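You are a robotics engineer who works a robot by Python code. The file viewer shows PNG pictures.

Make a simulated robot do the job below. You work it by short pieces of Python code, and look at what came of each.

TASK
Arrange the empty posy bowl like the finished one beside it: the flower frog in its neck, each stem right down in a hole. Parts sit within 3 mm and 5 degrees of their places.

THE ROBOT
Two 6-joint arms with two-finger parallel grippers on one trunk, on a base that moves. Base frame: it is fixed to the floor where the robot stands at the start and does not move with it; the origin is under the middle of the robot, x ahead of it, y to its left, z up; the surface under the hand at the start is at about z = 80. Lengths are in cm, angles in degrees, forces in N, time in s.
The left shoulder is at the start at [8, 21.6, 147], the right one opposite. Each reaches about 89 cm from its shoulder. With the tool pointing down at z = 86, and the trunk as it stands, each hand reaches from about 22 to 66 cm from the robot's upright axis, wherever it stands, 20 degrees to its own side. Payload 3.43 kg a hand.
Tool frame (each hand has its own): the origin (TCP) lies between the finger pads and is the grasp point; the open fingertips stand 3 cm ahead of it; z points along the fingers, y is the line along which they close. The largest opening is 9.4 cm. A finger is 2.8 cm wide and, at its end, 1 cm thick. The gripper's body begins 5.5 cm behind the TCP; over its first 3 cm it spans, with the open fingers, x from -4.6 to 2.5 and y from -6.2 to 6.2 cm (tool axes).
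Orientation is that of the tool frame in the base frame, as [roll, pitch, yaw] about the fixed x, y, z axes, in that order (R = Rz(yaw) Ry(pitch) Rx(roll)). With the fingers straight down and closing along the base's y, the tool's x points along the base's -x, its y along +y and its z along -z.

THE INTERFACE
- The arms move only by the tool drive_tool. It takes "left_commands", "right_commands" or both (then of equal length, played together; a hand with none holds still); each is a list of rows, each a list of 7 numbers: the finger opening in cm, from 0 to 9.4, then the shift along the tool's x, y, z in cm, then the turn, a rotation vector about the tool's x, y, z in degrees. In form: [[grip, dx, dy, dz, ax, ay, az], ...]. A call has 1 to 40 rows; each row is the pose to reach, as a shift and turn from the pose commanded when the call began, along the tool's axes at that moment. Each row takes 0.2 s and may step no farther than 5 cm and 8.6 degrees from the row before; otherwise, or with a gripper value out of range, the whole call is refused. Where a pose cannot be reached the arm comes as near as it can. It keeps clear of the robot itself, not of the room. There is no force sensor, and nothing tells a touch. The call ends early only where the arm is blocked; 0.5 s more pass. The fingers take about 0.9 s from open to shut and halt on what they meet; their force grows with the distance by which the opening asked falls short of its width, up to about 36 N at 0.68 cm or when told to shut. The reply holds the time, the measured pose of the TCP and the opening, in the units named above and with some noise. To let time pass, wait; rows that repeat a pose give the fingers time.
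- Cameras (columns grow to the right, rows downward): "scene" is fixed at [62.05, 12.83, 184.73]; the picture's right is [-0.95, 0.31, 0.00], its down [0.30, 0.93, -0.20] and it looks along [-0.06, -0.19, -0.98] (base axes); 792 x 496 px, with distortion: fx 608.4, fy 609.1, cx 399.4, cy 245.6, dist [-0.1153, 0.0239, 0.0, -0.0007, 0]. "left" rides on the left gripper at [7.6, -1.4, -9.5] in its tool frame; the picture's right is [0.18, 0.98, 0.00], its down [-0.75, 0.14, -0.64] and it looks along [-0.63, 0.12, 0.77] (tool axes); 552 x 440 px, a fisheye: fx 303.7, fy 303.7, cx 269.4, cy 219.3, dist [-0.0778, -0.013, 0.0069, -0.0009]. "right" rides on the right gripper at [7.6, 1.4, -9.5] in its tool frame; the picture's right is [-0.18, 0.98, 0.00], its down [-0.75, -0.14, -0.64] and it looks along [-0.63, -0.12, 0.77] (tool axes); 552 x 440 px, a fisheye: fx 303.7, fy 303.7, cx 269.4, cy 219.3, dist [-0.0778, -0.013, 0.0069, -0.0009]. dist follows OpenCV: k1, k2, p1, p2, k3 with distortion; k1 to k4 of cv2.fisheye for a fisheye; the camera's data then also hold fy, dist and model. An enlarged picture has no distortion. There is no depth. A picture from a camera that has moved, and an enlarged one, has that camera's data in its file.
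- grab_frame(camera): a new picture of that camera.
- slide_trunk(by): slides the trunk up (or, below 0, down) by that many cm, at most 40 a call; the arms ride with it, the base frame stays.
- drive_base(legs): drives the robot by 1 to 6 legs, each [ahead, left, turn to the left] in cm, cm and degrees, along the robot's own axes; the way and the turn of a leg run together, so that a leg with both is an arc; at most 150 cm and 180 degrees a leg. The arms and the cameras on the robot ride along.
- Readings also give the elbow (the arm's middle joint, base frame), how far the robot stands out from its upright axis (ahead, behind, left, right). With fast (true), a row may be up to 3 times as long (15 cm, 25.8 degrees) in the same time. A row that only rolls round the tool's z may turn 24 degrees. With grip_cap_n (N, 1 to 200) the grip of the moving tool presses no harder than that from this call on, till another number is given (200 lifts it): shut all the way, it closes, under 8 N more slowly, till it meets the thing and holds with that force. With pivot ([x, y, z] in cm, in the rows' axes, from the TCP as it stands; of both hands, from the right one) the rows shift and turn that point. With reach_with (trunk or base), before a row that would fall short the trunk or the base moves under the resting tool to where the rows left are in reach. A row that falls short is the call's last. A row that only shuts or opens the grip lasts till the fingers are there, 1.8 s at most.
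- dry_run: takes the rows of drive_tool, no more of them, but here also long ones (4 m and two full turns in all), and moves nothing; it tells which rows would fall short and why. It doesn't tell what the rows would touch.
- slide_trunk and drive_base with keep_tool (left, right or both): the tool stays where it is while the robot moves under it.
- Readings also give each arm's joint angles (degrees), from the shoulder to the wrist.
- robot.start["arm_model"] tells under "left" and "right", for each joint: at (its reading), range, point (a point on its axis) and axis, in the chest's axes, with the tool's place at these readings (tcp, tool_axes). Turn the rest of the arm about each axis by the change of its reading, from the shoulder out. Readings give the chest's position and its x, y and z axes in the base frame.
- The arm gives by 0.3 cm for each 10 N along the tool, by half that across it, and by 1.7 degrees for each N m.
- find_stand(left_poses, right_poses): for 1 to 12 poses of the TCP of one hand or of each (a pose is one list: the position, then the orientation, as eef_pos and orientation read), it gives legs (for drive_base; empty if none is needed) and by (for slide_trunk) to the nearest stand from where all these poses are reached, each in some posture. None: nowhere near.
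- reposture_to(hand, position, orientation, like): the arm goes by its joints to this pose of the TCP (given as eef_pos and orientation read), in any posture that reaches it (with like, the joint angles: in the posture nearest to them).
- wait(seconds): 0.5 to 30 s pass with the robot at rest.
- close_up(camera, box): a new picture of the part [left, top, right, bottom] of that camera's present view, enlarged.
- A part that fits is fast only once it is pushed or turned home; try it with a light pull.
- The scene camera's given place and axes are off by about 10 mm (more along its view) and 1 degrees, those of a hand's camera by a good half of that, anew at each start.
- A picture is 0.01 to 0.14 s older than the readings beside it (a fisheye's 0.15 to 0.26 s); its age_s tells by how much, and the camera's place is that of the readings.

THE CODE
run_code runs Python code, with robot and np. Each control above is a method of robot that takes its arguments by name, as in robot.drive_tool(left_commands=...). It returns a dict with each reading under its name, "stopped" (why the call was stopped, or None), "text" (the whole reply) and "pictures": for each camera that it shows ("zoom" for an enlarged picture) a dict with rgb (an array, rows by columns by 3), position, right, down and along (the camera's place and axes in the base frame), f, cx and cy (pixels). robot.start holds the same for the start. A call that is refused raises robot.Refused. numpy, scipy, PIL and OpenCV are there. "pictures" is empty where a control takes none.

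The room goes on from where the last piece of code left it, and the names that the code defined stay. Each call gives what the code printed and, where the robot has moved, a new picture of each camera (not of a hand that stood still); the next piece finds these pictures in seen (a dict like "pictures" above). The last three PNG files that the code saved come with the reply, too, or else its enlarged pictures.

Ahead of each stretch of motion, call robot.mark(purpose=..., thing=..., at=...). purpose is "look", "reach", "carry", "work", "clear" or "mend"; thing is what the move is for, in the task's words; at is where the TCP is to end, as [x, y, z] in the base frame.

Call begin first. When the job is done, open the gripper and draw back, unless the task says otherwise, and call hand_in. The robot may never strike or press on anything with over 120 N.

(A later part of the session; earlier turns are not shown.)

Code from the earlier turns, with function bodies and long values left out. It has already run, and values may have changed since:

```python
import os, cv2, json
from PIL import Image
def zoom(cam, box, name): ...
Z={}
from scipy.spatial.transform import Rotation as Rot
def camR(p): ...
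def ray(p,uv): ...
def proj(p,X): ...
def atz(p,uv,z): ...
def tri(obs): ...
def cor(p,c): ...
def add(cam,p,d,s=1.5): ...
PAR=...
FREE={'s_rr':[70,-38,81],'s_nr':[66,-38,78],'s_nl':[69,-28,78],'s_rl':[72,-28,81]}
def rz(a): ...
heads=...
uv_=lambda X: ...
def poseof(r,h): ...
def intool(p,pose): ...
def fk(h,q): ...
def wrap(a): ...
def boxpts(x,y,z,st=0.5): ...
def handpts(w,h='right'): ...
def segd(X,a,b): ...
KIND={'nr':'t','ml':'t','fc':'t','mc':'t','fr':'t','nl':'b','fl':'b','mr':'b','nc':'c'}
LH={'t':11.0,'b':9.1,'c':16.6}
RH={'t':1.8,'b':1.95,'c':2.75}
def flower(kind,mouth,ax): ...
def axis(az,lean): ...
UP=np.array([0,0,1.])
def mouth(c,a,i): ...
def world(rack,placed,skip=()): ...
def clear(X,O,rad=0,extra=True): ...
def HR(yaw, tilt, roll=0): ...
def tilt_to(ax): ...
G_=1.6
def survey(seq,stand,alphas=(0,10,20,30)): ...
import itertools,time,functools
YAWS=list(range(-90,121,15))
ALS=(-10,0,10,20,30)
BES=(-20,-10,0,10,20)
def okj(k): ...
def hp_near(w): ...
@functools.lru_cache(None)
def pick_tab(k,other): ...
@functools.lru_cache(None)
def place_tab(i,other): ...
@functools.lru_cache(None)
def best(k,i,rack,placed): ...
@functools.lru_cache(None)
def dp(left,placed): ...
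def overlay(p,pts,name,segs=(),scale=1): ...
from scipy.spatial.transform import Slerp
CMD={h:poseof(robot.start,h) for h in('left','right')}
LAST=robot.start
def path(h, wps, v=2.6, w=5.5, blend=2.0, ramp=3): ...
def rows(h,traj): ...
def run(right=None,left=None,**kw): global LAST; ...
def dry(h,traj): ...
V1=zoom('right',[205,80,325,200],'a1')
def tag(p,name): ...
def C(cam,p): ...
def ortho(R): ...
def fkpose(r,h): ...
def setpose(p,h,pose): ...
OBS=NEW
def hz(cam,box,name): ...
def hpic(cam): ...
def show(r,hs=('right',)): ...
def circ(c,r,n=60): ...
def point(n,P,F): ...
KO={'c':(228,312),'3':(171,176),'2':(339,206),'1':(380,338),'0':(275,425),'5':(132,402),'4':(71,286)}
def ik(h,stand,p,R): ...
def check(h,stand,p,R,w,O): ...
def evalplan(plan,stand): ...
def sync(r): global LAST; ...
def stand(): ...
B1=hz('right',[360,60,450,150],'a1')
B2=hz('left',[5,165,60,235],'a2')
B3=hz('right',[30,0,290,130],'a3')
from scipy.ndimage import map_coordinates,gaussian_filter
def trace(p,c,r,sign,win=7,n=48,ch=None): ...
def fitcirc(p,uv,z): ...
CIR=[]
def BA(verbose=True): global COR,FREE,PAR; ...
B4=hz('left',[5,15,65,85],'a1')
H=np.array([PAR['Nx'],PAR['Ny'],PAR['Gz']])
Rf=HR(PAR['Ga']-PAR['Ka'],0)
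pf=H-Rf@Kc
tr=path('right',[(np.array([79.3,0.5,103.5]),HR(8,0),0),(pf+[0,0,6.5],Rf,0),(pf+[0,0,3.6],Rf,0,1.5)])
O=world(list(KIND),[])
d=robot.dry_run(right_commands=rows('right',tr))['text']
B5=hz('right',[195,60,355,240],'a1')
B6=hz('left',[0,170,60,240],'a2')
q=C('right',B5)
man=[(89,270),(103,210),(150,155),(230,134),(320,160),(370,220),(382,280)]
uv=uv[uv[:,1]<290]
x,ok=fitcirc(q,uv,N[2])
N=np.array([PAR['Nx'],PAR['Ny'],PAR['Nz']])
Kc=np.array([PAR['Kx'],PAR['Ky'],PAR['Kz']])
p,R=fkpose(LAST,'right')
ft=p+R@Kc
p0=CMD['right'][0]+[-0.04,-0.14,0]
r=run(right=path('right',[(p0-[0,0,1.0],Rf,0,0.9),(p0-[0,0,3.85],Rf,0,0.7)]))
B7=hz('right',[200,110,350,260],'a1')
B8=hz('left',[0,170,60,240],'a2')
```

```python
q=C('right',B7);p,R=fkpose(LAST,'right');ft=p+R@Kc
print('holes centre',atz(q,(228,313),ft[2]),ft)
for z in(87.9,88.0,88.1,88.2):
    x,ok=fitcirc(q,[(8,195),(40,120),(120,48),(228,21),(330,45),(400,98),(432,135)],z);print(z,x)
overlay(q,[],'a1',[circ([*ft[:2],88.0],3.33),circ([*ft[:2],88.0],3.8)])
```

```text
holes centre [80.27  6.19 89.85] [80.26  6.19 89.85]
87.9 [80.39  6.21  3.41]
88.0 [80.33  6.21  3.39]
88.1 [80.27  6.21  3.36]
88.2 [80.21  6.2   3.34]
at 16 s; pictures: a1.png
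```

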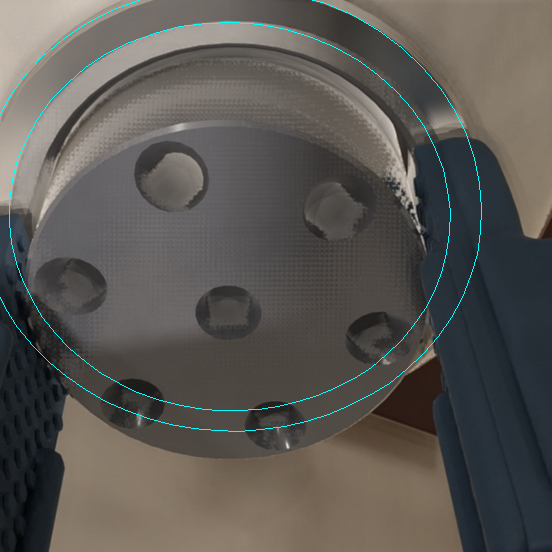

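```python
H=ft.copy();Ha=PAR['Ka']+np.degrees(np.arctan2(-R[1,0],-R[0,0]));print(H,Ha)
ra=PAR['ra'];Ut=rz(ra)[:,0];Vt=rz(ra)[:,1]
zs=C('scene',Z['rack']);b3=C('right',B3);zl=C('left',setpose(Z['rackL'],'left',fkpose(robot.start,'left')));zr=C('right',Z['rackR2'])
HEAD={}
for k,o in dict(mr=[(b3,(299,246)),(zl,(104,283))],mc=[(b3,(397,266)),(zl,(212,357))],ml=[(b3,(517,294))],fr=[(b3,(312,380))],fc=[(b3,(413,397)),(zl,(226,400))],fl=[(b3,(506,405))],
   nr=[(zl,(5,248))],nl=[(zr,(334,364))],nc=[(zl,(62,394)),(C('right',setpose(Z['rackR'],'right',fkpose(robot.start,'right'))),(320,362))]).items():
    X,e=tri([(zs,heads[k])]+o);HEAD[k]=X;print(k,X,e,X-point('h_'+k,PAR,FREE))
q=C('right',V1);m3=point('F_3',PAR,FREE);Fc=point('F_c',PAR,FREE)
for dz in(2.5,3,3.5):
    X=atz(q,(259,200),m3[2]-dz)-m3;e=(m3-Fc)/PAR['Fr'];print(dz,np.degrees(np.arctan2(-X@e,dz)),X@np.cross(UP,e))
STAND=stand()
def seesit(p,R,tgt,O):
    c=p+R@[7.9,1.5,-10];X=np.linspace(tgt+(c-tgt)*0.12,c,30)
    return clear(X,{k:v for k,v in O.items()},0,False)[0] if O else 9
@functools.lru_cache(None)
def place_tab(i,other):
    kd='bt'[i%2];w=2*RH[kd];ax=axis(Ha+60*i,16);m=mouth(H,Ha,i)
    O=world(['mc','fr','nc'],[]) if other is None else {'n':flower('bt'[other%2],mouth(H,Ha,other),axis(Ha+60*other,18))}
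    T=np.zeros((len(ALS),len(BES),len(YAWS)))
    for a,al in enumerate(ALS):
      for b,be in enumerate(BES):
        for c,y in enumerate(YAWS):
            if kd=='t' and be!=0: T[a,b,c]=-9;continue
            R=tilt_to(ax)@HR(y+ra,al,be);p=m+ax*LH[kd]-G_*R[:,2]
            X=np.vstack([handpts(w+1.0)@R.T+p,handpts(w)@R.T+p+ax*4.2])
            v=clear(X,O,0,other is None)[0]
            if other is not None and seesit(p+ax*4.2,R,m,O)<0.3: v=min(v,0.2)
            if other is None and not(okj(ik('right',STAND,p,R)) and okj(ik('right',STAND,p+ax*5.5,R))): v=-9
            T[a,b,c]=v
    return T
pick_tab.cache_clear();best.cache_clear();dp.cache_clear()
res_=[]
ALL=('nl','fl','mr','nr','ml','fc')
for k in ALL:
    for i in range(6):
        if 'bt'[i%2]!=KIND[k]: continue
        l2=tuple(x for x in ALL if x!=k);s,d=best(k,i,l2+('mc','fr','nc'),());s2,d2=dp(l2,(i,));res_.append((s+s2,(d,)+d2))
for s,pl in sorted(res_,key=lambda x:-x[0])[:8]: print(round(s,2),[tuple(float(y) if not isinstance(y,(str,int)) else y for y in x) for x in pl])
```

```text
[80.26  6.19 89.85] 22.871434960919153
mr [ 63.92 -19.49  93.21] [0.08, 0.1, 0.05] [-0.56  0.17  9.28]
mc [ 66.21 -13.16  95.82] [0.04, 0.17, 0.14] [-0.49  0.3  11.89]
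ml [68.41 -6.96 95.88] [0.07, 0.07] [-0.51  0.29 11.96]
fr [ 70.13 -21.24  96.62] [0.04, 0.04] [-0.55  0.65 12.69]
fc [ 72.35 -15.46  95.81] [0.1, 0.05, 0.05] [-0.55  0.22 11.88]
fl [74.72 -9.41 92.59] [0.02, 0.02] [-0.4   0.06  8.66]
nr [ 57.89 -17.26  95.31] [0.06, 0.06] [-0.38  0.18 11.38]
nl [62.22 -4.8  93.2 ] [0.03, 0.03] [-0.48  0.23  9.27]
nc [ 59.76 -10.77 100.55] [0.07, 0.05, 0.06] [-0.73  0.47 16.62]
2.5 20.9336013849605 -0.06789204558446618
3 20.57742540053942 0.002167731389159544
3.5 20.321990428469338 0.07222750836278176
25.73 [('nr', 5, 30, 0, 45, 15, 1.3, 1.2), ('fc', 3, 10, 0, 45, 45, 1.4, 4.2), ('nl', 0, 0, -20, 90, 90, 1.2, 1.9), ('fl', 4, 0, 0, 15, 15, 3.0, 1.6), ('ml', 1, 10, 0, -45, -30, 1.6, 1.5), ('mr', 2, 10, 0, 45, 75, 1.4, 1.5)]
25.73 [('fc', 3, 10, 0, 45, 45, 1.4, 4.2), ('nr', 5, 30, 0, 45, 15, 1.3, 1.2), ('nl', 0, 0, -20, 90, 90, 1.2, 1.9), ('fl', 4, 0, 0, 15, 15, 3.0, 1.6), ('ml', 1, 10, 0, -45, -30, 1.6, 1.5), ('mr', 2, 10, 0, 45, 75, 1.4, 1.5)]
25.6 [('ml', 3, 0, 0, 45, 45, 1.2, 5.4), ('nr', 5, 30, 0, 45, 15, 1.3, 1.2), ('nl', 0, 0, -20, 90, 90, 1.2, 1.9), ('fc', 1, 10, 0, 45, 0, 1.4, 1.6), ('fl', 4, 0, 0, 15, 15, 3.0, 1.6), ('mr', 2, 10, 0, 45, 75, 1.4, 1.5)]
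25.56 [('mr', 4, 0, 0, 45, 45, 1.4, 2.9), ('nr', 5, 30, 0, 45, 15, 1.7, 1.2), ('ml', 3, 10, 0, -45, -30, 1.4, 1.9), ('nl', 0, 0, -20, 90, 90, 1.2, 1.9), ('fc', 1, 10, 0, 45, 0, 1.4, 1.6), ('fl', 2, 10, 0, 75, 75, 3.7, 1.5)]
25.5 [('fl', 4, 0, 0, 45, 45, 1.6, 2.9), ('nr', 5, 30, 0, 45, 15, 1.3, 1.2), ('nl', 0, 0, -20, 90, 90, 1.2, 1.9), ('ml', 3, 10, 0, -45, -30, 1.6, 1.9), ('fc', 1, 10, 0, 45, 0, 1.4, 1.6), ('mr', 2, 10, 0, 45, 75, 1.4, 1.5)]
25.42 [('nl', 4, 0, -20, 15, 15, 1.3, 4.4), ('nr', 5, 30, 0, 45, 15, 1.3, 1.2), ('ml', 3, 10, 0, -45, -30, 1.4, 1.9), ('fl', 0, 20, 10, -45, -45, 1.7, 1.4), ('fc', 1, 10, 0, 45, 0, 1.4, 1.6), ('mr', 2, 10, 0, 45, 75, 1.4, 1.5)]
25.36 [('fc', 1, 10, 0, 45, 45, 1.4, 7.4), ('nr', 5, 30, 0, 45, 15, 1.3, 1.2), ('nl', 0, 0, -20, 90, 120, 1.2, 1.0), ('mr', 4, 10, 0, 45, 45, 1.4, 2.5), ('ml', 3, 10, 0, -45, -30, 1.4, 1.9), ('fl', 2, 10, 0, 75, 75, 3.7, 1.5)]
25.34 [('mr', 2, 0, 0, 45, 45, 1.4, 1.8), ('nr', 5, 30, 0, 45, 15, 1.7, 1.2), ('nl', 0, 0, -20, 90, 90, 1.2, 1.9), ('ml', 1, 0, 0, 45, 15, 1.2, 1.1), ('fc', 3, 10, 0, 45, 90, 1.4, 1.5), ('fl', 4, 0, 0, 15, 15, 3.0, 1.6)]
at 16 s; pictures: none, as the robot has not moved
```

```python
G=np.array([PAR['Gx'],PAR['Gy'],PAR['Gz']])
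l2=C('left',Z['finL2']);r2=C('right',Z['finR2']);b4=C('left',B4);zf=C('scene',Z['fin'])
r3=C('right',setpose(Z['finR'],'right',fkpose(robot.start,'right')))
L={3:[(l2,(172,215),(8,455)),(r2,(480,292),(550,298)),(r3,(470,461),(550,465))],2:[(l2,(346,250),(359,500)),(b4,(160,301),(0,218))],1:[(l2,(402,350),(432,510)),(b4,(225,389),(12,378))],
   4:[(l2,(80,290),(0,392)),(r2,(385,348),(550,442))],5:[(r2,(365,397),(510,545)),(b4,(160,419),(40,433)),(l2,(152,385),(110,470))],0:[(b4,(220,443),(62,508)),(l2,(302,410),(300,490))]}
for i,ls in L.items():
    e=rz(PAR['Ga']+60*i)[:,0];out=[];ns=[]
    for c,a,b in ls:
        n=np.cross(ray(c,a),ray(c,b));n/=np.linalg.norm(n);ns.append(n)
        out.append((round(np.degrees(np.arctan(-n[2]/(n@e))),1),round(abs(n@e),2)))
    d=np.linalg.svd(np.array(ns))[2][-1];d*=np.sign(d[2])
    print(i,out,'free',np.degrees(np.arccos(d[2])),np.degrees(np.arctan2(d[1],d[0]))%360,(PAR['Ga']+60*i))
for i,uv in {5:(248,188),3:(513,133),1:(431,397),4:(368,110),2:(525,285),0:(295,333)}.items():
    print(i,[(z,np.round(np.linalg.norm((atz(zf,uv,z)-G)[:2]),2)) for z in((100,101) if i%2 else(98,99))])
F1=hz('left',[0,20,60,130],'a1')
F2=hz('right',[0,0,130,150],'a2')
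```

```text
3 [(np.float64(16.2), np.float64(0.71)), (np.float64(18.7), np.float64(0.76)), (np.float64(22.2), np.float64(0.77))] free 18.797891972205882 195.00640176278694 203.099568785567
2 [(np.float64(17.5), np.float64(0.65)), (np.float64(15.5), np.float64(0.9))] free 16.04902193293236 137.9131134801382 143.099568785567
1 [(np.float64(17.2), np.float64(0.92)), (np.float64(19.7), np.float64(0.26))] free 17.391954185452015 80.81123719958521 83.09956878556699
4 [(np.float64(14.9), np.float64(0.91)), (np.float64(19.8), np.float64(0.4))] free 15.746703788446279 270.34896056472735 263.099568785567
5 [(np.float64(18.3), np.float64(0.95)), (np.float64(16.7), np.float64(0.61)), (np.float64(20.5), np.float64(0.34))] free 18.165965445990885 319.83209926952554 323.099568785567
0 [(np.float64(17.4), np.float64(0.95)), (np.float64(23.5), np.float64(0.38))] free 17.600539465549243 32.24809127020012 23.099568785566987
5 [(100, np.float64(5.86)), (101, np.float64(5.81))]
3 [(100, np.float64(5.76)), (101, np.float64(5.64))]
1 [(100, np.float64(5.7)), (101, np.float64(5.67))]
4 [(98, np.float64(5.08)), (99, np.float64(4.98))]
2 [(98, np.float64(5.01)), (99, np.float64(4.93))]
0 [(98, np.float64(5.06)), (99, np.float64(5.05))]
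at 16 s; pictures: a1.png, a2.png
```

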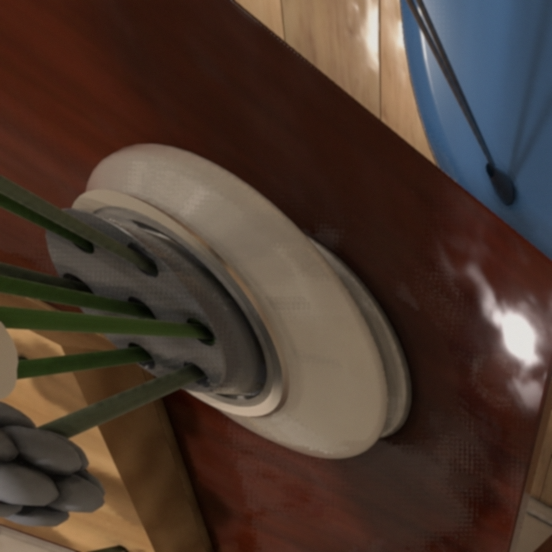

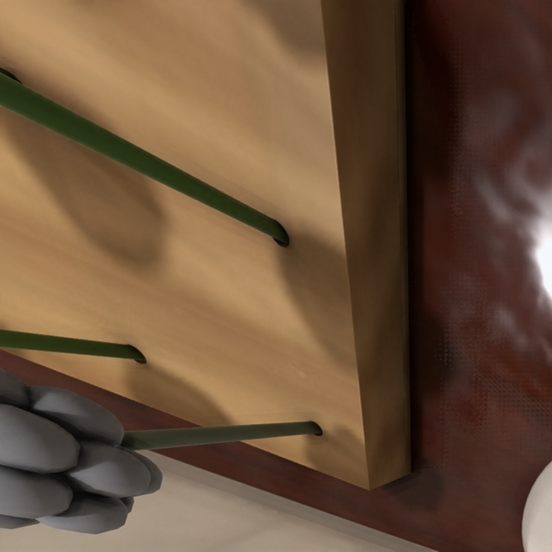

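```python
LEAN=18.0
RAX=np.array([-0.043,0.022,1]);RAX/=np.linalg.norm(RAX)
LH={'t':11.0,'b':9.2,'c':16.6}
RACK=list(KIND);PLACED=[]
def world(rack,placed,skip=()):
    O={}
    for k in rack: O['r_'+k]=flower(KIND[k],point('h_'+k,PAR,FREE),RAX)
    G=np.array([PAR['Gx'],PAR['Gy'],PAR['Gz']])
    for nm,c,a,lst in(('G',G,PAR['Ga'],[0,1,2,3,4,5,'c']),('H',H,Ha,placed)):
        for i in lst: O[nm+str(i)]=flower('c',c,UP) if i=='c' else flower('bt'[i%2],mouth(c,a,i),axis(a+60*i,LEAN))
    return {k:v for k,v in O.items() if k not in skip}
def audit(tr,O,w=None,held=None,start=0):
    out=[];ks=[];hl=[]
    for j,(p,R,g) in enumerate(tr):
        c,k=check('right',stand(),p,R,w or g,O);out.append((round(float(c[0]),2),c[1],j));ks.append((k['j6'],k['D'],k['j7']) if k else (0,99,0))
        if held is not None and j>=start:
            hc,tip,rad=held;a=clear(np.array([p+R@hc]),O,rad);b=clear(np.linspace(p+R@hc,p+R@tip,20),O,0.25,False)
            m=min(a,b);hl.append((round(float(m[0]),2),m[1],j))
    ks=np.array(ks)
    print(len(tr),'rows; hand',sorted(out)[:3],'| load',sorted(hl)[:3],'| j6 min',ks[:,0].min().round(),'D max',ks[:,1].max().round(1))
    d=robot.dry_run(right_commands=rows('right',tr))['text'];print(d)
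    return min(out)[0],(min(hl)[0] if hl else 9),'every row' in d
def fl(x): return [float(v) for v in x]
k='ml';hc=point('h_'+k,PAR,FREE)+RAX*LH['t'];Rg=HR(45+ra,5);pg=hc-G_*Rg[:,2]
p0=CMD['right'][0]
t1=[(p0+[0,0,0.15],Rf,7.0),(p0+[0,0,0.15],Rf,7.0)]
robot.mark(purpose='clear',thing='flower frog',at=fl(p0+[0,0,4]))
r=run(right=t1)
tr=path('right',[(p0+[0,0,4],Rf,7.0),(p0+[-2,-2.5,10.5],HR(18,2),6.2),(pg-5.2*Rg[:,2],Rg,5.2)])
a=audit(tr[2:],world(RACK,PLACED))
assert a[0]>0.2 and a[2]
robot.mark(purpose='reach',thing='white tulip',at=fl(pg))
r=run(right=tr)
T1=hz('right',[205,70,335,200],'a1');T2=hz('left',[5,170,60,235],'a2');T3=hz('scene',[225,320,335,430],'a3')
```

```text
t 16.3 stopped None
right [80.2   6.35 91.64] err [0.05 0.22 0.02] read-fk [-0.01 -0.09  0.04] rot err [-0.1  -0.02  0.23] open 7.04 q [-7.3, 28.0, 0.0, 54.4, -0.1, -82.4, -7.8] chest [21.35, 21.34, 150.24]
11 rows; hand [(1.47, 'r_ml', 8), (1.84, 'r_ml', 9), (1.97, 'r_ml', 10)] | load [] | j6 min -106.0 D max 60.8
every row is in reach
t 19.6 stopped None
right [ 68.06  -7.09 101.72] err [0.15 0.17 0.04] read-fk [ 0.04 -0.03  0.05] rot err [-0.01  0.03 -0.25] open 5.21 q [11.7, 5.0, 0.0, 105.5, 3.1, -106.5, -35.7] chest [21.34, 21.33, 150.25]
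at 20 s; pictures: scene, right, a1.png, a2.png, a3.png
```

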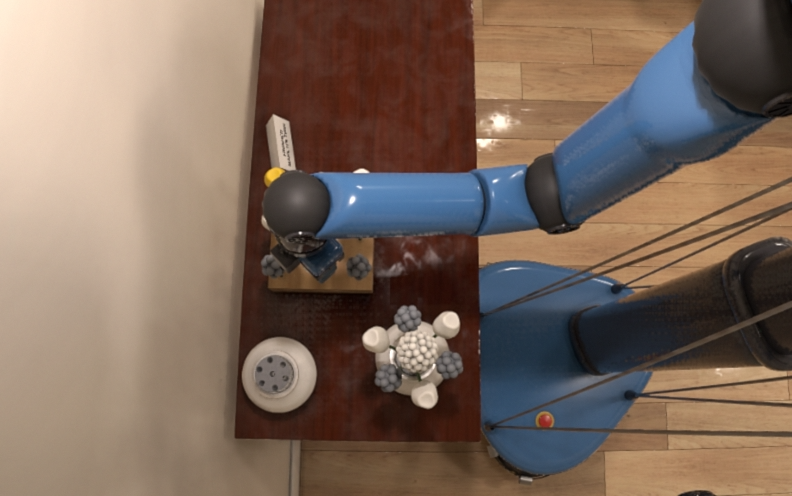

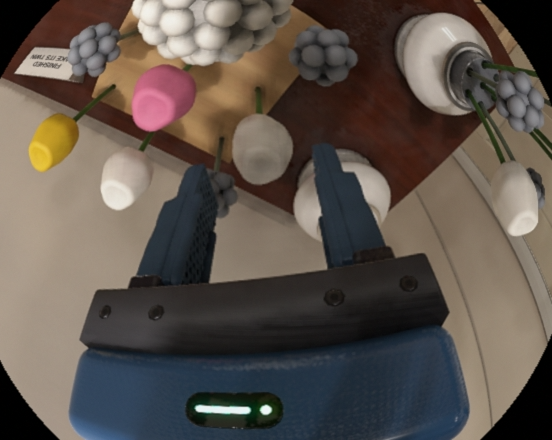

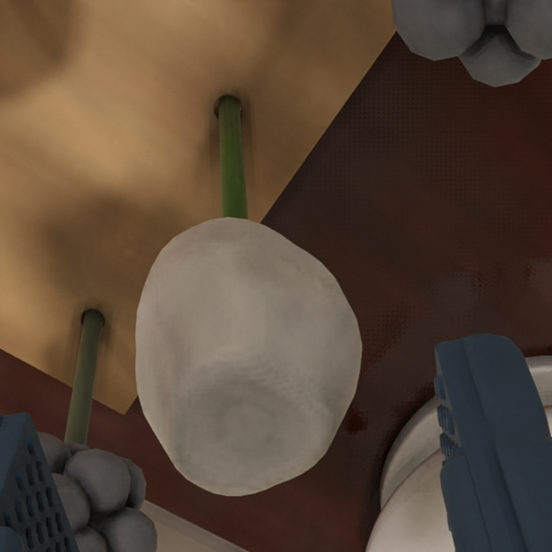

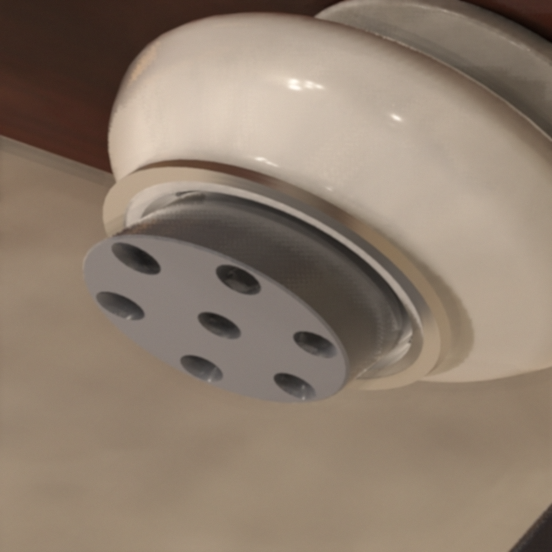

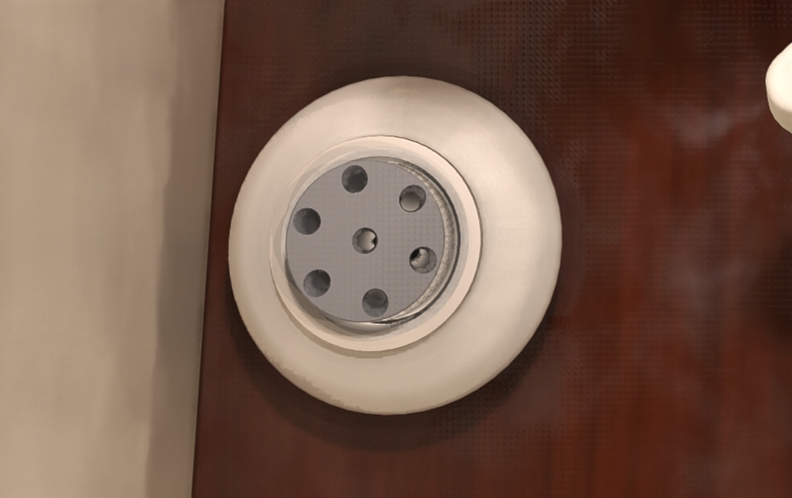

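```python
print(LAST['chest axes'],LAST['left_joint angles'],LAST['robot x, y, heading'],LAST['left_elbow'])
def npx(p,uv): return (np.array(uv)-[p['cx'],p['cy']])/p['f']
for nm,p in(('B2',B2),('B6',B6),('B8',B8),('T2',T2)):
    g=p['rgb'].astype(float).sum(2);g=gaussian_filter(g,1.5)
    c=np.array(npx(B2,(405,138)))*p['f']+[p['cx'],p['cy']];x0,y0=(c-25).astype(int);s=g[y0:y0+50,x0:x0+50];j,i=np.unravel_index(s.argmax(),s.shape)
    print(nm,np.round(npx(p,(x0+i,y0+j))*1000,1),p['position'])
```

```text
[[1.0, 0.0016, -0.0002], [-0.0016, 1.0, 0.0], [0.0002, 0.0, 1.0]] [-9.1, 2.4, 0.0, 112.0, 0.0, -114.4, 9.1] [21.24, 21.27, -0.1] [34.22, 42.17, 114.32]
B2 [-1020.4  -237.8] [ 56.81  35.79 112.85]
B6 [-1027.4  -241.6] [ 56.8   35.81 112.86]
B8 [-1027.4  -241.6] [ 56.81  35.76 112.97]
T2 [-1028.   -241.7] [ 56.9   35.91 112.96]
at 20 s; pictures: none, as the robot has not moved
```

```python
CHEST=(np.array([21.28,21.25,150.21]),ortho(np.array([[1,0.0016,-0.0003],[-0.0016,1,0],[0.0003,0,1]]).T))
_fk_old=fkpose
def fkpose(r,h):
    if r['chest position'][0]<10: return _fk_old(r,h)
    t,R,_=fk(h,r[h+'_joint angles']);return CHEST[1]@t+CHEST[0],ortho(CHEST[1]@R)
def stand(): return (21.28,21.25,0.09,150.21)
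CMD['right']=(CMD['right'][0]+[0.02,0.11,0],CMD['right'][1])
setpose(T1,'right',fkpose(LAST,'right'));setpose(T2,'left',fkpose(LAST,'left'))
B7['position']=B7['position']+[0.05,0.07,-0.03]
PAR.update(Hx=H[0],Hy=H[1],Ha=Ha)
add('left',tag(T2,'eL'),{'H_c':(219,325),'H_0':(120,305),'H_1':(136,258),'H_2':(238,278),'H_3':(314,344),'H_4':(295,387),'H_5':(201,369)},1.5)
add('scene',T3,{'H_c':(365,240.5),'H_0':(316.5,282.5),'H_1':(375,302),'H_2':(423,260),'H_3':(412.5,198),'H_4':(354.5,179),'H_5':(306.5,221)},1.5)
add('right',tag(B7,'e5'),{'H_'+k:v for k,v in KO.items()},1.5)
T4=hz('right',[420,40,552,200],'a2');T5=hpic('right')
add('right',tag(T1,'e6'),{'h_ml':(228,107),'h_fl':(92,319),'Rfl':(124,414)},2)
BA()
H=np.array([PAR['Hx'],PAR['Hy'],PAR['Gz']]);Ha=PAR['Ha']
def ring(c,ax,r,n=40):
    T=tilt_to(ax);return [c+T@[r*np.cos(a),r*np.sin(a),0] for a in np.linspace(0,2*np.pi,n)]
m=point('h_ml',PAR,FREE)
overlay(C('right',T1),[m,m+RAX*11],'a1',[[m,m+RAX*14],ring(m+RAX*11,RAX,1.72),ring(m+RAX*13.7,RAX,1.05)])
G=np.array([PAR['Gx'],PAR['Gy'],PAR['Gz']])
sg=[]
for i in range(6):
    m=mouth(G,PAR['Ga'],i);ax=axis(PAR['Ga']+60*i,18);sg.append([m,m+ax*LH['bt'[i%2]]])
    if i==5: sg+=[ring(m+ax*11,ax,1.72),ring(m+ax*13.7,ax,1.05),ring(m+ax*9.1,ax,0.8)]
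overlay(C('right',tag(T4,'e6')),[],'a2',sg)
T6=hz('right',[85,135,165,215],'a3');m=point('h_fc',PAR,FREE)
overlay(C('right',tag(T6,'e6')),[],'a3',[[m,m+RAX*14],ring(m+RAX*11,RAX,1.72),ring(m+RAX*13.7,RAX,1.05),ring(m+RAX*9.1,RAX,0.8)])
```

```text
zt 79.80(0.14) rx 66.70(0.07) ry -13.48(0.03) ra -19.70(0.10) rp 6.59(0.02) rw 8.77(0.02) rh 4.10(0.05) Fx 57.88(0.07) Fy -29.56(0.03) Fh 3.99(0.06) Fa 8.23(0.17) Fr 2.16(0.01) Gx 58.53(0.06) Gy 10.72(0.04) Gz 89.84(0.13) Ga 23.12(0.38) Tx 51.93(0.13) Ty 27.36(0.12) pw 1.33(0.03) pz 3.00(0.10) Kx 0.00(0.06) Ky -0.01(0.02) Kz 1.75(0.13) Ka 8.16(0.21) Nx 80.23(0.07) Ny 6.25(0.04) Nz 87.92(0.14) Nr 3.34(0.01) Hx 80.20(0.07) Hy 6.23(0.04) Ha 23.11(0.23)
{'scene': array([ 1.03,  0.59,  0.69, -0.32,  0.78, -0.95]), 'left': array([ 0.45,  0.03,  0.07, -0.18, -0.09,  1.18]), 'right': array([ 0.33,  0.53, -0.19,  0.23,  0.06, -0.5 ]), 'e1': array([ 0.04, -0.01, -0.01, -0.  , -0.03,  0.03]), 'e2': array([ 0.01, -0.01, -0.02,  0.03,  0.  ,  0.03]), 'e3': array([ 0.07, -0.03,  0.03, -0.05, -0.02, -0.04]), 'e3l': array([-0.03, -0.15, -0.01, -0.05,  0.  , -0.03]), 'e4': array([-0.05, -0.  ,  0.  , -0.01,  0.07,  0.02]), 'eL': array([-0.03, -0.05, -0.05,  0.02,  0.04, -0.04]), 'e5': array([ 0.03,  0.  , -0.02, -0.02, -0.06, -0.01]), 'e6': array([-0.03,  0.03,  0.  ,  0.02,  0.02,  0.02])}
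big left H_0 [173.73  80.97]
big left H_1 [178.07  86.77]
big left H_3 [-176.93  -85.14]
big left H_4 [-173.56  -81.37]
rms 12.67890768192953
at 20 s; pictures: a1.png, a2.png, a3.png
```

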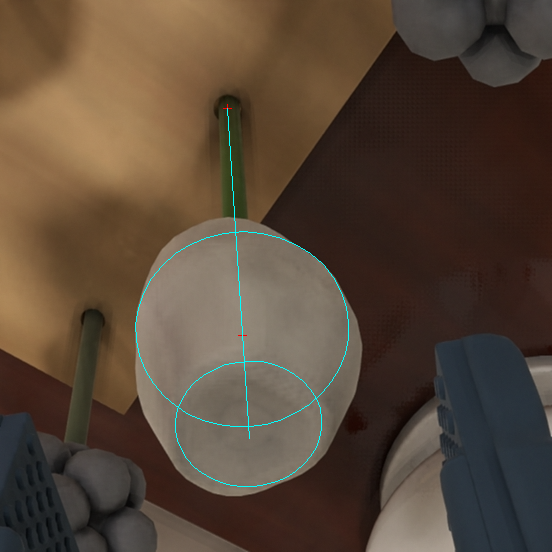

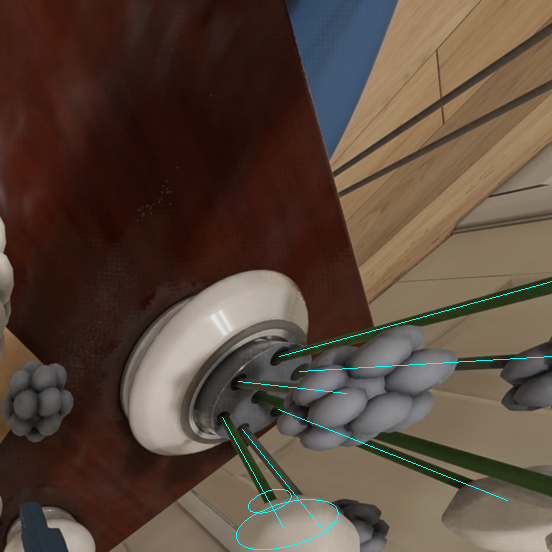

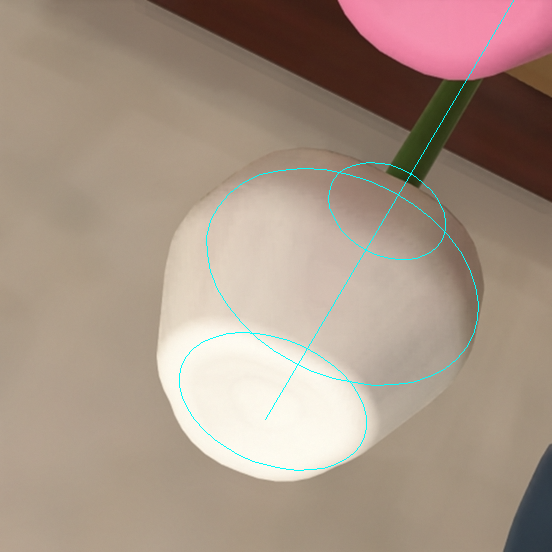

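```python
sw={'H_0':'H_4','H_4':'H_0','H_1':'H_3','H_3':'H_1'}
OBS=[(c,p,sw.get(n,n) if p is T2 else n,uv,s) for c,p,n,uv,s in OBS]
BA()
H=np.array([PAR['Hx'],PAR['Hy'],PAR['Gz']]);Ha=PAR['Ha']
LH['t']=11.2;G_=1.5
k='ml';hc=point('h_'+k,PAR,FREE)+RAX*LH['t']+0.05*Rg[:,1];pg=hc-G_*Rg[:,2]
RACK.remove(k)
tr=path('right',[(pg,Rg,5.0)],v=1.5)
a=audit(tr,world(RACK,PLACED));assert a[0]>0.5 and a[2]
robot.mark(purpose='reach',thing='white tulip',at=fl(pg))
r=run(right=tr+[(pg,Rg,0.0)],grip_cap_n=10)
U1=hz('right',[190,70,340,250],'a1')
```

```text
zt 79.79(0.14) rx 66.73(0.07) ry -13.47(0.03) ra -19.70(0.10) rp 6.59(0.02) rw 8.78(0.02) rh 4.11(0.05) Fx 57.92(0.07) Fy -29.57(0.03) Fh 3.95(0.06) Fa 8.22(0.17) Fr 2.17(0.01) Gx 58.54(0.06) Gy 10.72(0.04) Gz 89.84(0.13) Ga 23.11(0.39) Tx 51.95(0.13) Ty 27.37(0.12) pw 1.33(0.03) pz 3.00(0.10) Kx -0.04(0.06) Ky -0.02(0.02) Kz 1.82(0.13) Ka 8.15(0.21) Nx 80.24(0.07) Ny 6.27(0.04) Nz 87.93(0.14) Nr 3.34(0.01) Hx 80.20(0.07) Hy 6.25(0.04) Ha 23.05(0.22)
{'scene': array([ 1.06,  0.48,  0.68, -0.16,  0.85, -0.92]), 'left': array([ 0.4 ,  0.07,  0.06, -0.2 , -0.11,  1.18]), 'right': array([ 0.3 ,  0.5 , -0.19,  0.25,  0.06, -0.52]), 'e1': array([ 0.03, -0.02, -0.01, -0.01, -0.02,  0.02]), 'e2': array([ 0.  , -0.02, -0.02,  0.02,  0.  ,  0.04]), 'e3': array([ 0.06, -0.  ,  0.01, -0.04, -0.02, -0.03]), 'e3l': array([-0.02, -0.15, -0.02, -0.04,  0.01, -0.04]), 'e4': array([-0.06,  0.  ,  0.  , -0.  ,  0.08,  0.03]), 'eL': array([-0.04, -0.04, -0.05, -0.02,  0.04, -0.01]), 'e5': array([ 0.03,  0.01, -0.01, -0.  , -0.06, -0.04]), 'e6': array([-0.04,  0.03,  0.  ,  0.02,  0.03,  0.02])}
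rms 0.5296905674718916
6 rows; hand [(0.53, 'r_nc', 5), (0.88, 'r_nc', 4), (1.55, 'r_mc', 3)] | load [] | j6 min -106.0 D max 50.6
every row is in reach
t 22.6 stopped None
right [68.37 -7.03 96.6 ] err [ 0.03 -0.    0.02] read-fk [-0.02  0.12 -0.08] rot err [ 0.06  0.32 -0.13] open 3.4 q [11.4, 4.4, 0.0, 97.0, 3.0, -97.7, -36.0] chest [21.32, 21.34, 150.25]
at 23 s; pictures: scene, right, a1.png
```

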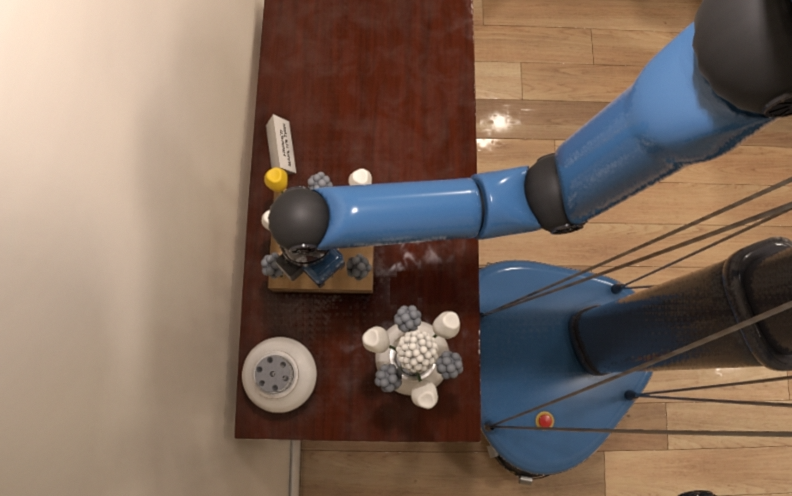

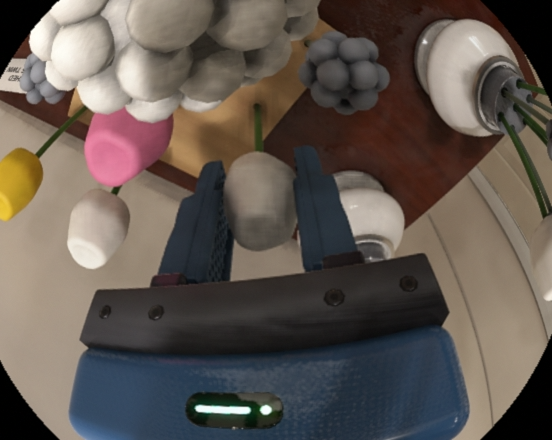

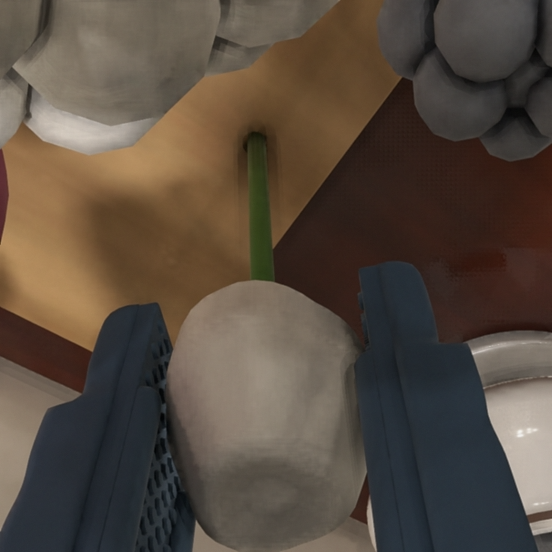

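```python
def align(R,d,ax):
    a=R@d;v=np.cross(a,-ax);n=np.linalg.norm(v)
    return R if n<1e-9 else Rot.from_rotvec(v/n*np.arctan2(n,-a@ax)).as_matrix()@R
def tipclear(tr,tip):
    X=np.array([p+R@tip for p,R,g in tr]);r=np.linalg.norm(X[:,:2]-H[:2],axis=1)
    return np.minimum(np.maximum(r-6.3,X[:,2]-88),np.maximum(r-3.0,X[:,2]-H[2])).min().round(2),X
hcT=np.array([0,0,G_]);dT=Rg.T@-RAX;LT=15.0;tipT=hcT+dT*LT
i=3;ax=axis(Ha+60*i,LEAN);m=mouth(H,Ha,i)
R2=align(tilt_to(ax)@HR(45+ra,5),dT,ax)
ph=m+ax*1.2-R2@tipT
p0=CMD['right'][0]
Rm=Slerp([0,1],Rot.from_matrix([Rg,R2]))(0.6).as_matrix()
tr=path('right',[(p0+UP*5.5,Rg,0,1.8),(m+[-4.5,-6.5,1.2]-Rm@tipT,Rm,0),(m+ax*2.6-R2@tipT,R2,0),(ph,R2,0,1.2)])
a=audit(tr,world(RACK,PLACED),3.4,(hcT,tipT,1.9));c,X=tipclear(tr,tipT);print(c);print(X)
assert a[0]>0.45 and a[1]>1 and a[2] and c>0.9
robot.mark(purpose='carry',thing='white tulip',at=fl(m-ax*3.3-R2@tipT))
r=run(right=tr)
U2=hz('right',[190,70,340,250],'a1');U3=hz('right',[228,62,298,132],'a2');U4=hz('left',[0,180,50,235],'a3')
```

```text
12 rows; hand [(0.98, 'r_nc', 0), (2.01, 'r_mc', 1), (2.25, 'r_mc', 2)] | load [(2.98, 'r_mc', 0), (3.0, 'r_mc', 1), (3.34, 'r_mc', 2)] | j6 min -107.0 D max 50.3
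every row is in reach
1.14
[[69.1  -7.3  80.56]
 [69.1  -7.3  81.76]
 [69.1  -7.3  83.43]
 [69.32 -7.   85.1 ]
 [70.22 -5.8  86.81]
 [71.67 -3.85 88.57]
 [73.19 -1.74 90.21]
 [74.74  0.61 91.3 ]
 [76.27  3.1  91.85]
 [77.35  4.72 91.77]
 [77.78  5.22 91.28]
 [77.86  5.25 90.98]]
t 25.3 stopped None
right [ 73.18   3.12 106.63] err [ 0.05 -0.05 -0.01] read-fk [ 0.03  0.16 -0.02] rot err [-0.03  0.13 -0.29] open 3.4 q [0.4, 6.0, 0.0, 111.1, 10.4, -98.3, -22.4] chest [21.34, 21.32, 150.25]
at 25 s; pictures: scene, right, a1.png, a2.png, a3.png
```

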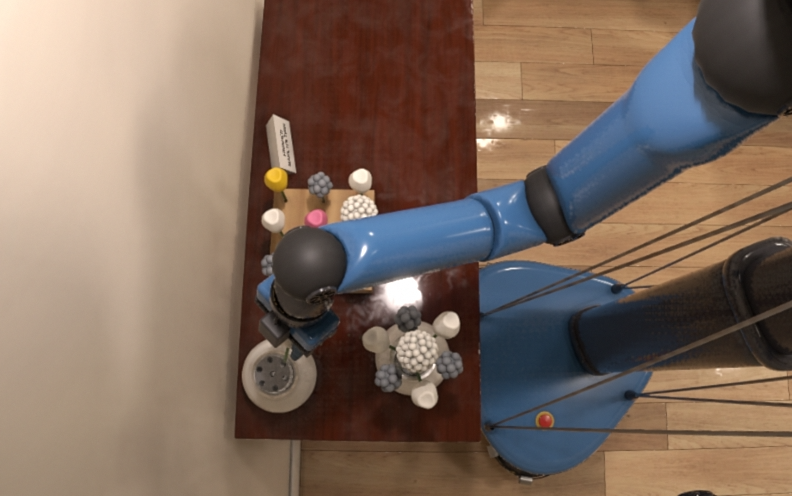

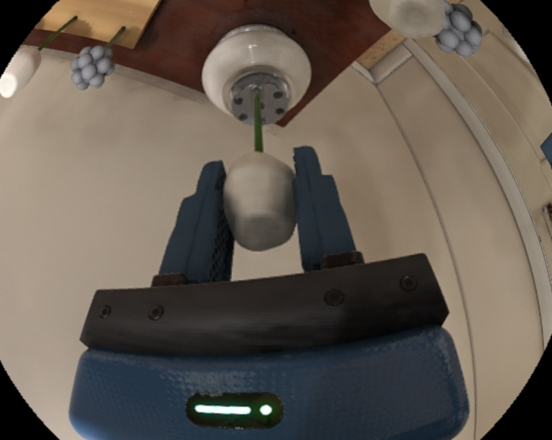

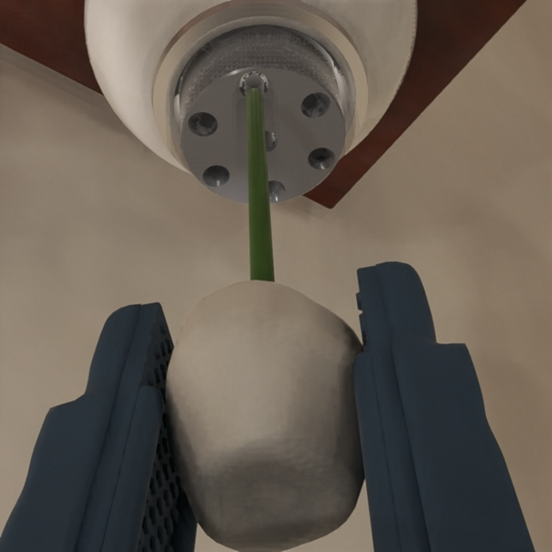

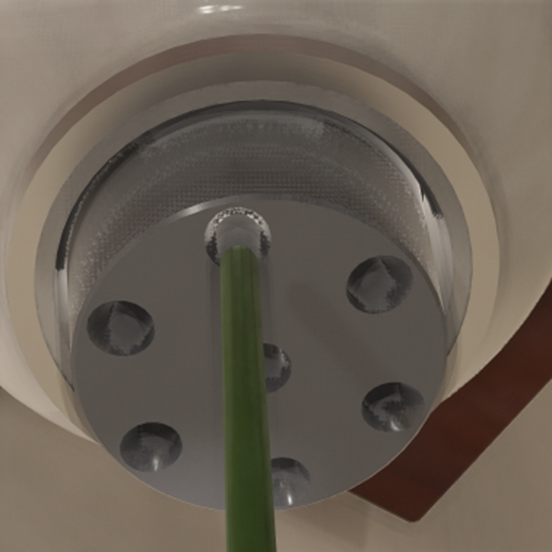

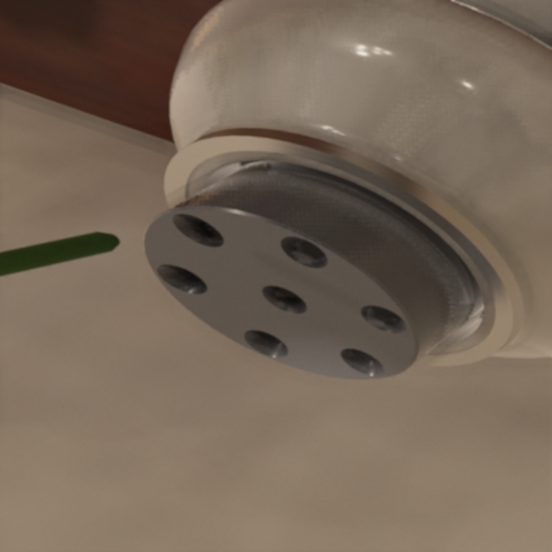

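```python
def lock(q,obs):
    d=np.array([np.array(uv)-proj(q,mouth(H,Ha,i)) for i,uv in obs.items()]);q=dict(q);q['cx']+=d[:,0].mean();q['cy']+=d[:,1].mean()
    print('lock',d.mean(0),'spread',d.std(0));return q
def stemline(p,c0,c1,half=30):
    # centre line of the green stem between two rough pixels
    im=p['rgb'].astype(float);gr=gaussian_filter((im[...,1]-0.5*(im[...,0]+im[...,2]))/(im.sum(2)/3+10),0.8)
    c0=np.array(c0,float);c1=np.array(c1,float);t=(c1-c0)/np.linalg.norm(c1-c0);n=np.array([t[1],-t[0]]);pts=[];ws=[]
    s=np.arange(-half,half+.01,0.25)
    for a in np.linspace(0,1,25):
        uv=c0+(c1-c0)*a+s[:,None]*n;v=map_coordinates(gr,[uv[:,1],uv[:,0]],order=1,mode='nearest')
        lo=np.percentile(v,10);th=lo+(v.max()-lo)*0.35;j=np.where(v>th)[0];pts.append(uv[(j[0]+j[-1])//2]);ws.append((j[-1]-j[0])*.25)
    pts=np.array(pts);l=cv2.fitLine(pts.astype(np.float32),cv2.DIST_L1,0,0.01,0.01).ravel();d=l[:2];o=l[2:]
    return o+d*((c0-o)@d),o+d*((c1-o)@d),np.median(ws)
qr=lock(C('right',U3),{3:(238,238),2:(380,284),1:(393,406),5:(151,446),4:(121,327)})
ql=lock(C('left',tag(U4,'eL')),{3:(198,230),2:(304,251),1:(383,319),0:(362,362),5:(266,344),4:(182,279),'c':(285,299)})
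ar,br,wr_=stemline(U3,(240,265),(250,545));al_,bl,wl_=stemline(U4,(90,244),(5,263),22)
print(ar,br,wr_,al_,bl,wl_)
nr_=np.cross(ray(qr,ar),ray(qr,br));nr_/=np.linalg.norm(nr_);nl_=np.cross(ray(ql,al_),ray(ql,bl));nl_/=np.linalg.norm(nl_)
d=np.cross(nr_,nl_);print('plane angle',np.degrees(np.arcsin(np.linalg.norm(d))));d/=np.linalg.norm(d);d*=np.sign(d[2]);print('dir',d,ax,np.degrees(np.arccos(d@ax)))
dl=ray(ql,(120,240));tip=ql['position']+dl*((qr['position']-ql['position'])@nr_)/(dl@nr_)
p,R=fkpose(LAST,'right')
print('tip',tip,'above mouth',(tip-m)@ax,'lateral',(tip-m)-ax*((tip-m)@ax),'in tool',R.T@(tip-p),'pred',tipT,'px',proj(qr,tip),'stem dia',wr_/qr['f']*np.linalg.norm(tip+2*ax-qr['position']))
print(tri([(qr,(239.5,250)),(ql,(120,240))]))
dd=tip-(p+R@hcT);print('L',np.linalg.norm(dd),'dir from head',-dd/np.linalg.norm(dd))
```

```text
lock [-2.45  4.87] spread [0.8  0.84]
lock [0.69 0.  ] spread [0.4  0.55]
[238.29 265.07] [250.5  544.98] 42.5 [ 90.01 244.04] [  4.94 262.72] 21.25
plane angle 83.055664251167
dir [-0.28 -0.12  0.95] [-0.28 -0.12  0.95] 0.4507874539809248
tip [77.68  5.17 91.11] above mouth 1.381151452339718 lateral [-0.13 -0.06 -0.05] in tool [ 0.99 -0.48 16.26] pred [ 0.87 -0.57 16.46] px [238.07 260.01] stem dia 0.5712697580331287
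(array([77.62,  5.18, 91.08]), [0.06, 0.06])
L 14.7987402840795 dir from head [-0.27 -0.12  0.95]
at 25 s; pictures: none, as the robot has not moved
```

```python
p1=CMD['right'][0]+[0.16,0.07,0.06];gap=1.38
r=run(right=path('right',[(p1-ax*0.6,R2,0,0.6),(p1-ax*(gap+3.1),R2,0,0.8)]))
U5=hz('right',[190,70,340,250],'a1');U6=hz('left',[0,180,50,235],'a2')
```

```text
t 27.2 stopped None
right [ 74.6    3.81 102.45] err [0.04 0.02 0.  ] read-fk [0.14 0.06 0.05] rot err [-0.03  0.14 -0.17] open 3.4 q [-0.6, 6.3, 0.0, 102.9, 10.0, -90.4, -23.0] chest [21.34, 21.33, 150.25]
at 27 s; pictures: scene, right, a1.png, a2.png
```

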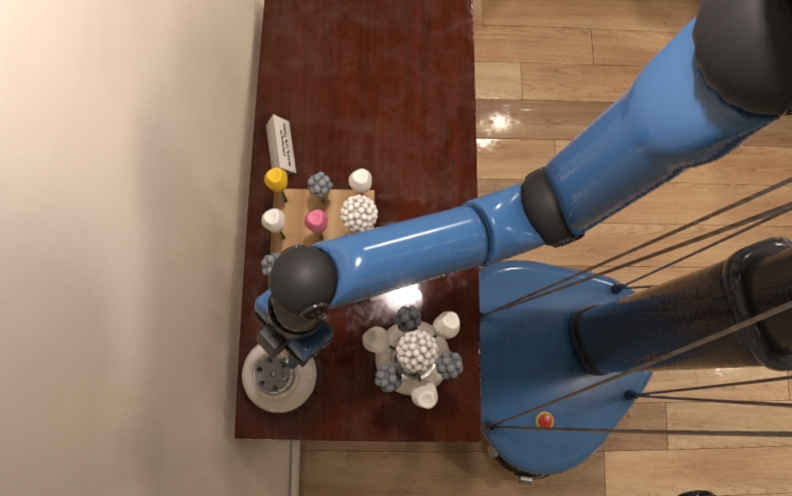

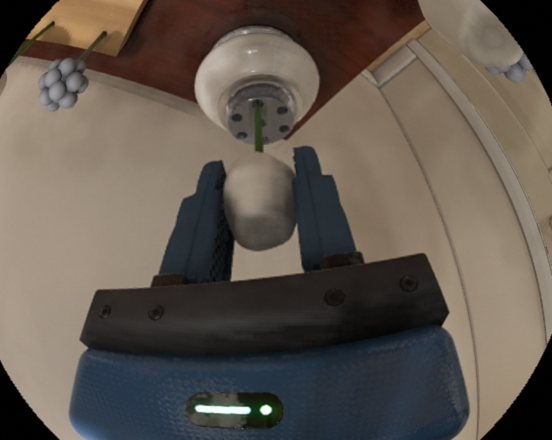

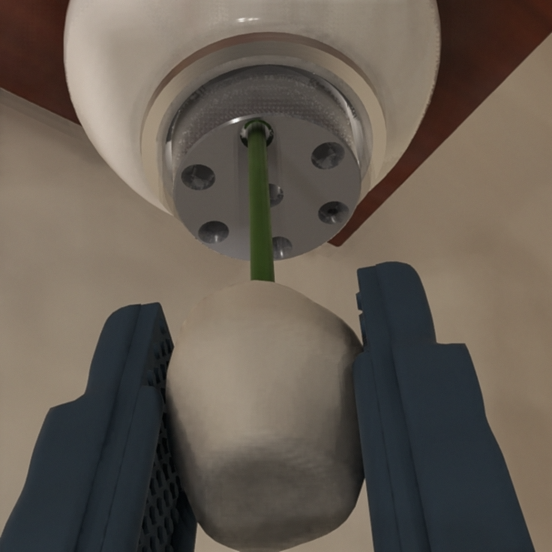

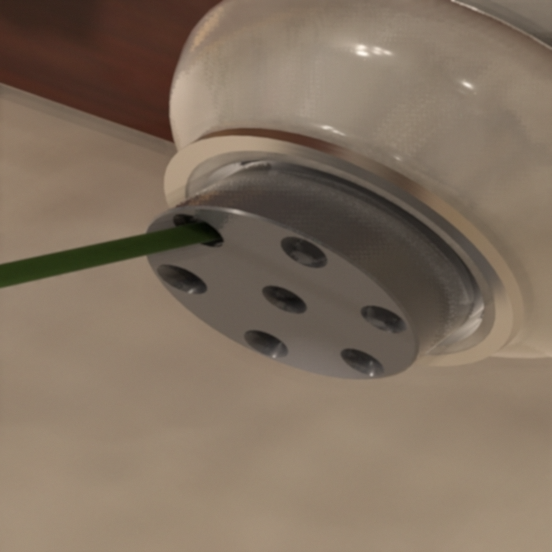

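```python
robot.mark(purpose='work',thing='white tulip',at=fl(p1-ax*(gap+3.7)))
r=run(right=path('right',[(p1-ax*(gap+4.0),R2,0,0.45)]))
U7=hz('right',[190,70,340,250],'a1');U8=hz('left',[0,180,50,235],'a2')
def depth(tipT,m,ax):
    p,R=fkpose(LAST,'right');return (m-(p+R@tipT))@ax
tipT=np.array([0.99,-0.48,16.26]);print('depth',depth(tipT,m,ax))
def headshift(a,b,box=(190,270,340,420)):
    # shift of the head's upper outline between two like pictures
    A=cv2.Sobel(gaussian_filter(a['rgb'].astype(np.float32).mean(2),1),cv2.CV_32F,0,1);B=cv2.Sobel(gaussian_filter(b['rgb'].astype(np.float32).mean(2),1),cv2.CV_32F,0,1)
    return [(x,int(np.abs(A[box[1]:box[3],x]).argmax()),int(np.abs(B[box[1]:box[3],x]).argmax())) for x in(225,262,300)]
print(headshift(U5,U7))
```

```text
t 28.3 stopped None
right [ 74.78   3.84 101.99] err [-0.04 -0.05  0.4 ] read-fk [0.   0.02 0.21] rot err [ 0.09 -0.06 -0.23] open 3.42 q [-0.6, 6.3, 0.0, 102.0, 10.1, -89.3, -23.1] chest [21.15, 21.17, 150.44]
depth 3.5812219234338394
[(225, 17, 20), (262, 10, 11), (300, 23, 23)]
at 28 s; pictures: scene, right, a1.png, a2.png
```

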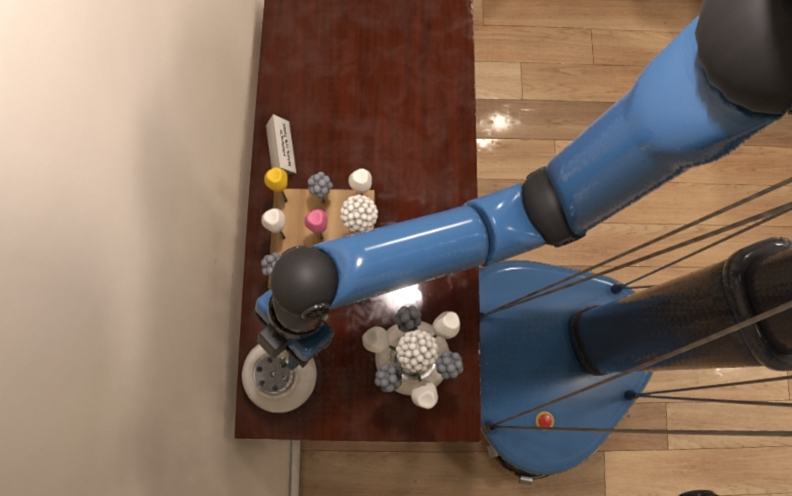

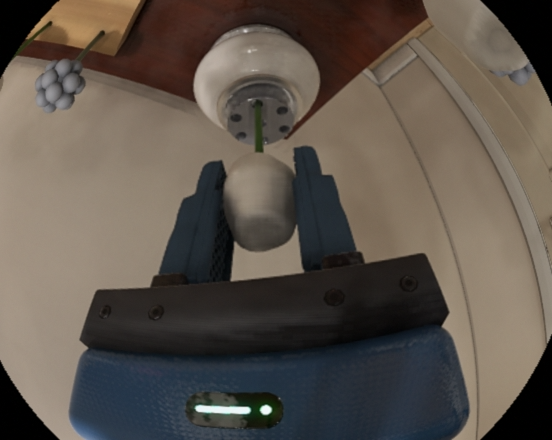

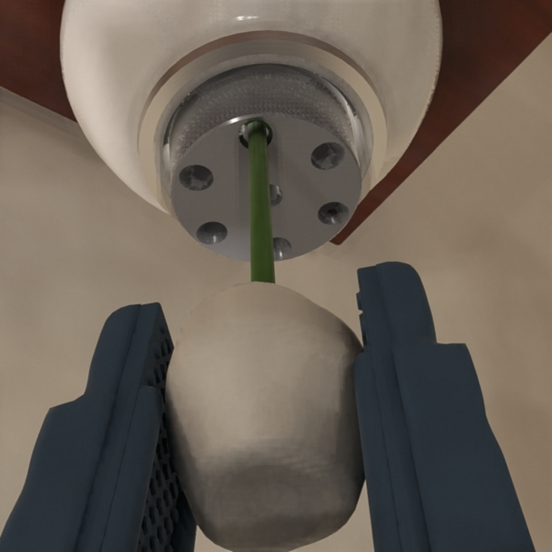

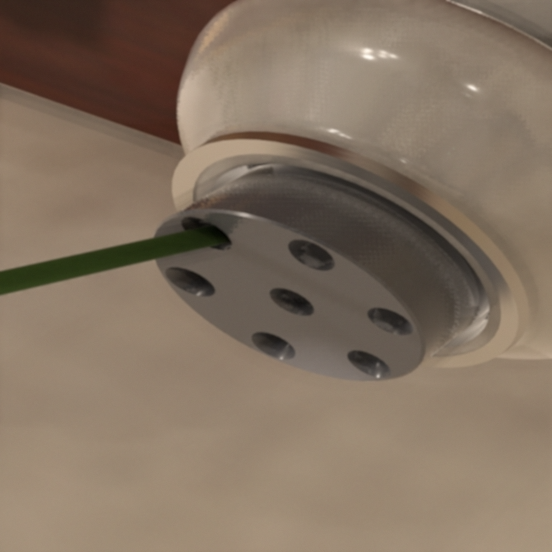

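```python
print(LAST['chest axes'])
p,R=_fk_old(LAST,'right');p=p-[0.06,0.08,0.04];print('depth with true chest',(m-(p+R@tipT))@ax)
def onstem(q,uv,m,ax):
    d=ray(q,uv);A=np.c_[ax,-d];s=np.linalg.lstsq(A,q['position']-m,rcond=None)[0]
    return round(s[0],2),round(np.linalg.norm(A@s-(q['position']-m)),2)
G=np.array([PAR['Gx'],PAR['Gy'],PAR['Gz']])
gm=lambda i:(mouth(G,PAR['Ga'],i),axis(PAR['Ga']+60*i,18))
f1=C('left',tag(F1,'eL'))
print('finished tulip5 base',onstem(f1,(19,368),*gm(5)),'berry0 base',onstem(f1,(47,429),*gm(0)),'mouth0',onstem(f1,(200,373),*gm(0)),'mouth5',onstem(f1,(146,354),*gm(5)))
W1=hz('left',[0,25,50,110],'a1')
W2=hz('left',[0,185,40,290],'a2')
Image.fromarray(cv2.resize(T5['rgb'][40:250,430:552],None,fx=4,fy=4,interpolation=cv2.INTER_CUBIC)).save('a3.png')
```

```text
[[1.0, 0.0014, 0.0012], [-0.0014, 1.0, -0.0001], [-0.0012, 0.0001, 1.0]]
depth with true chest 3.266936932210285
finished tulip5 base (np.float64(4.09), np.float64(0.18)) berry0 base (np.float64(7.26), np.float64(0.29)) mouth0 (np.float64(-0.11), np.float64(0.1)) mouth5 (np.float64(-0.11), np.float64(0.13))
at 28 s; pictures: a1.png, a2.png, a3.png
```

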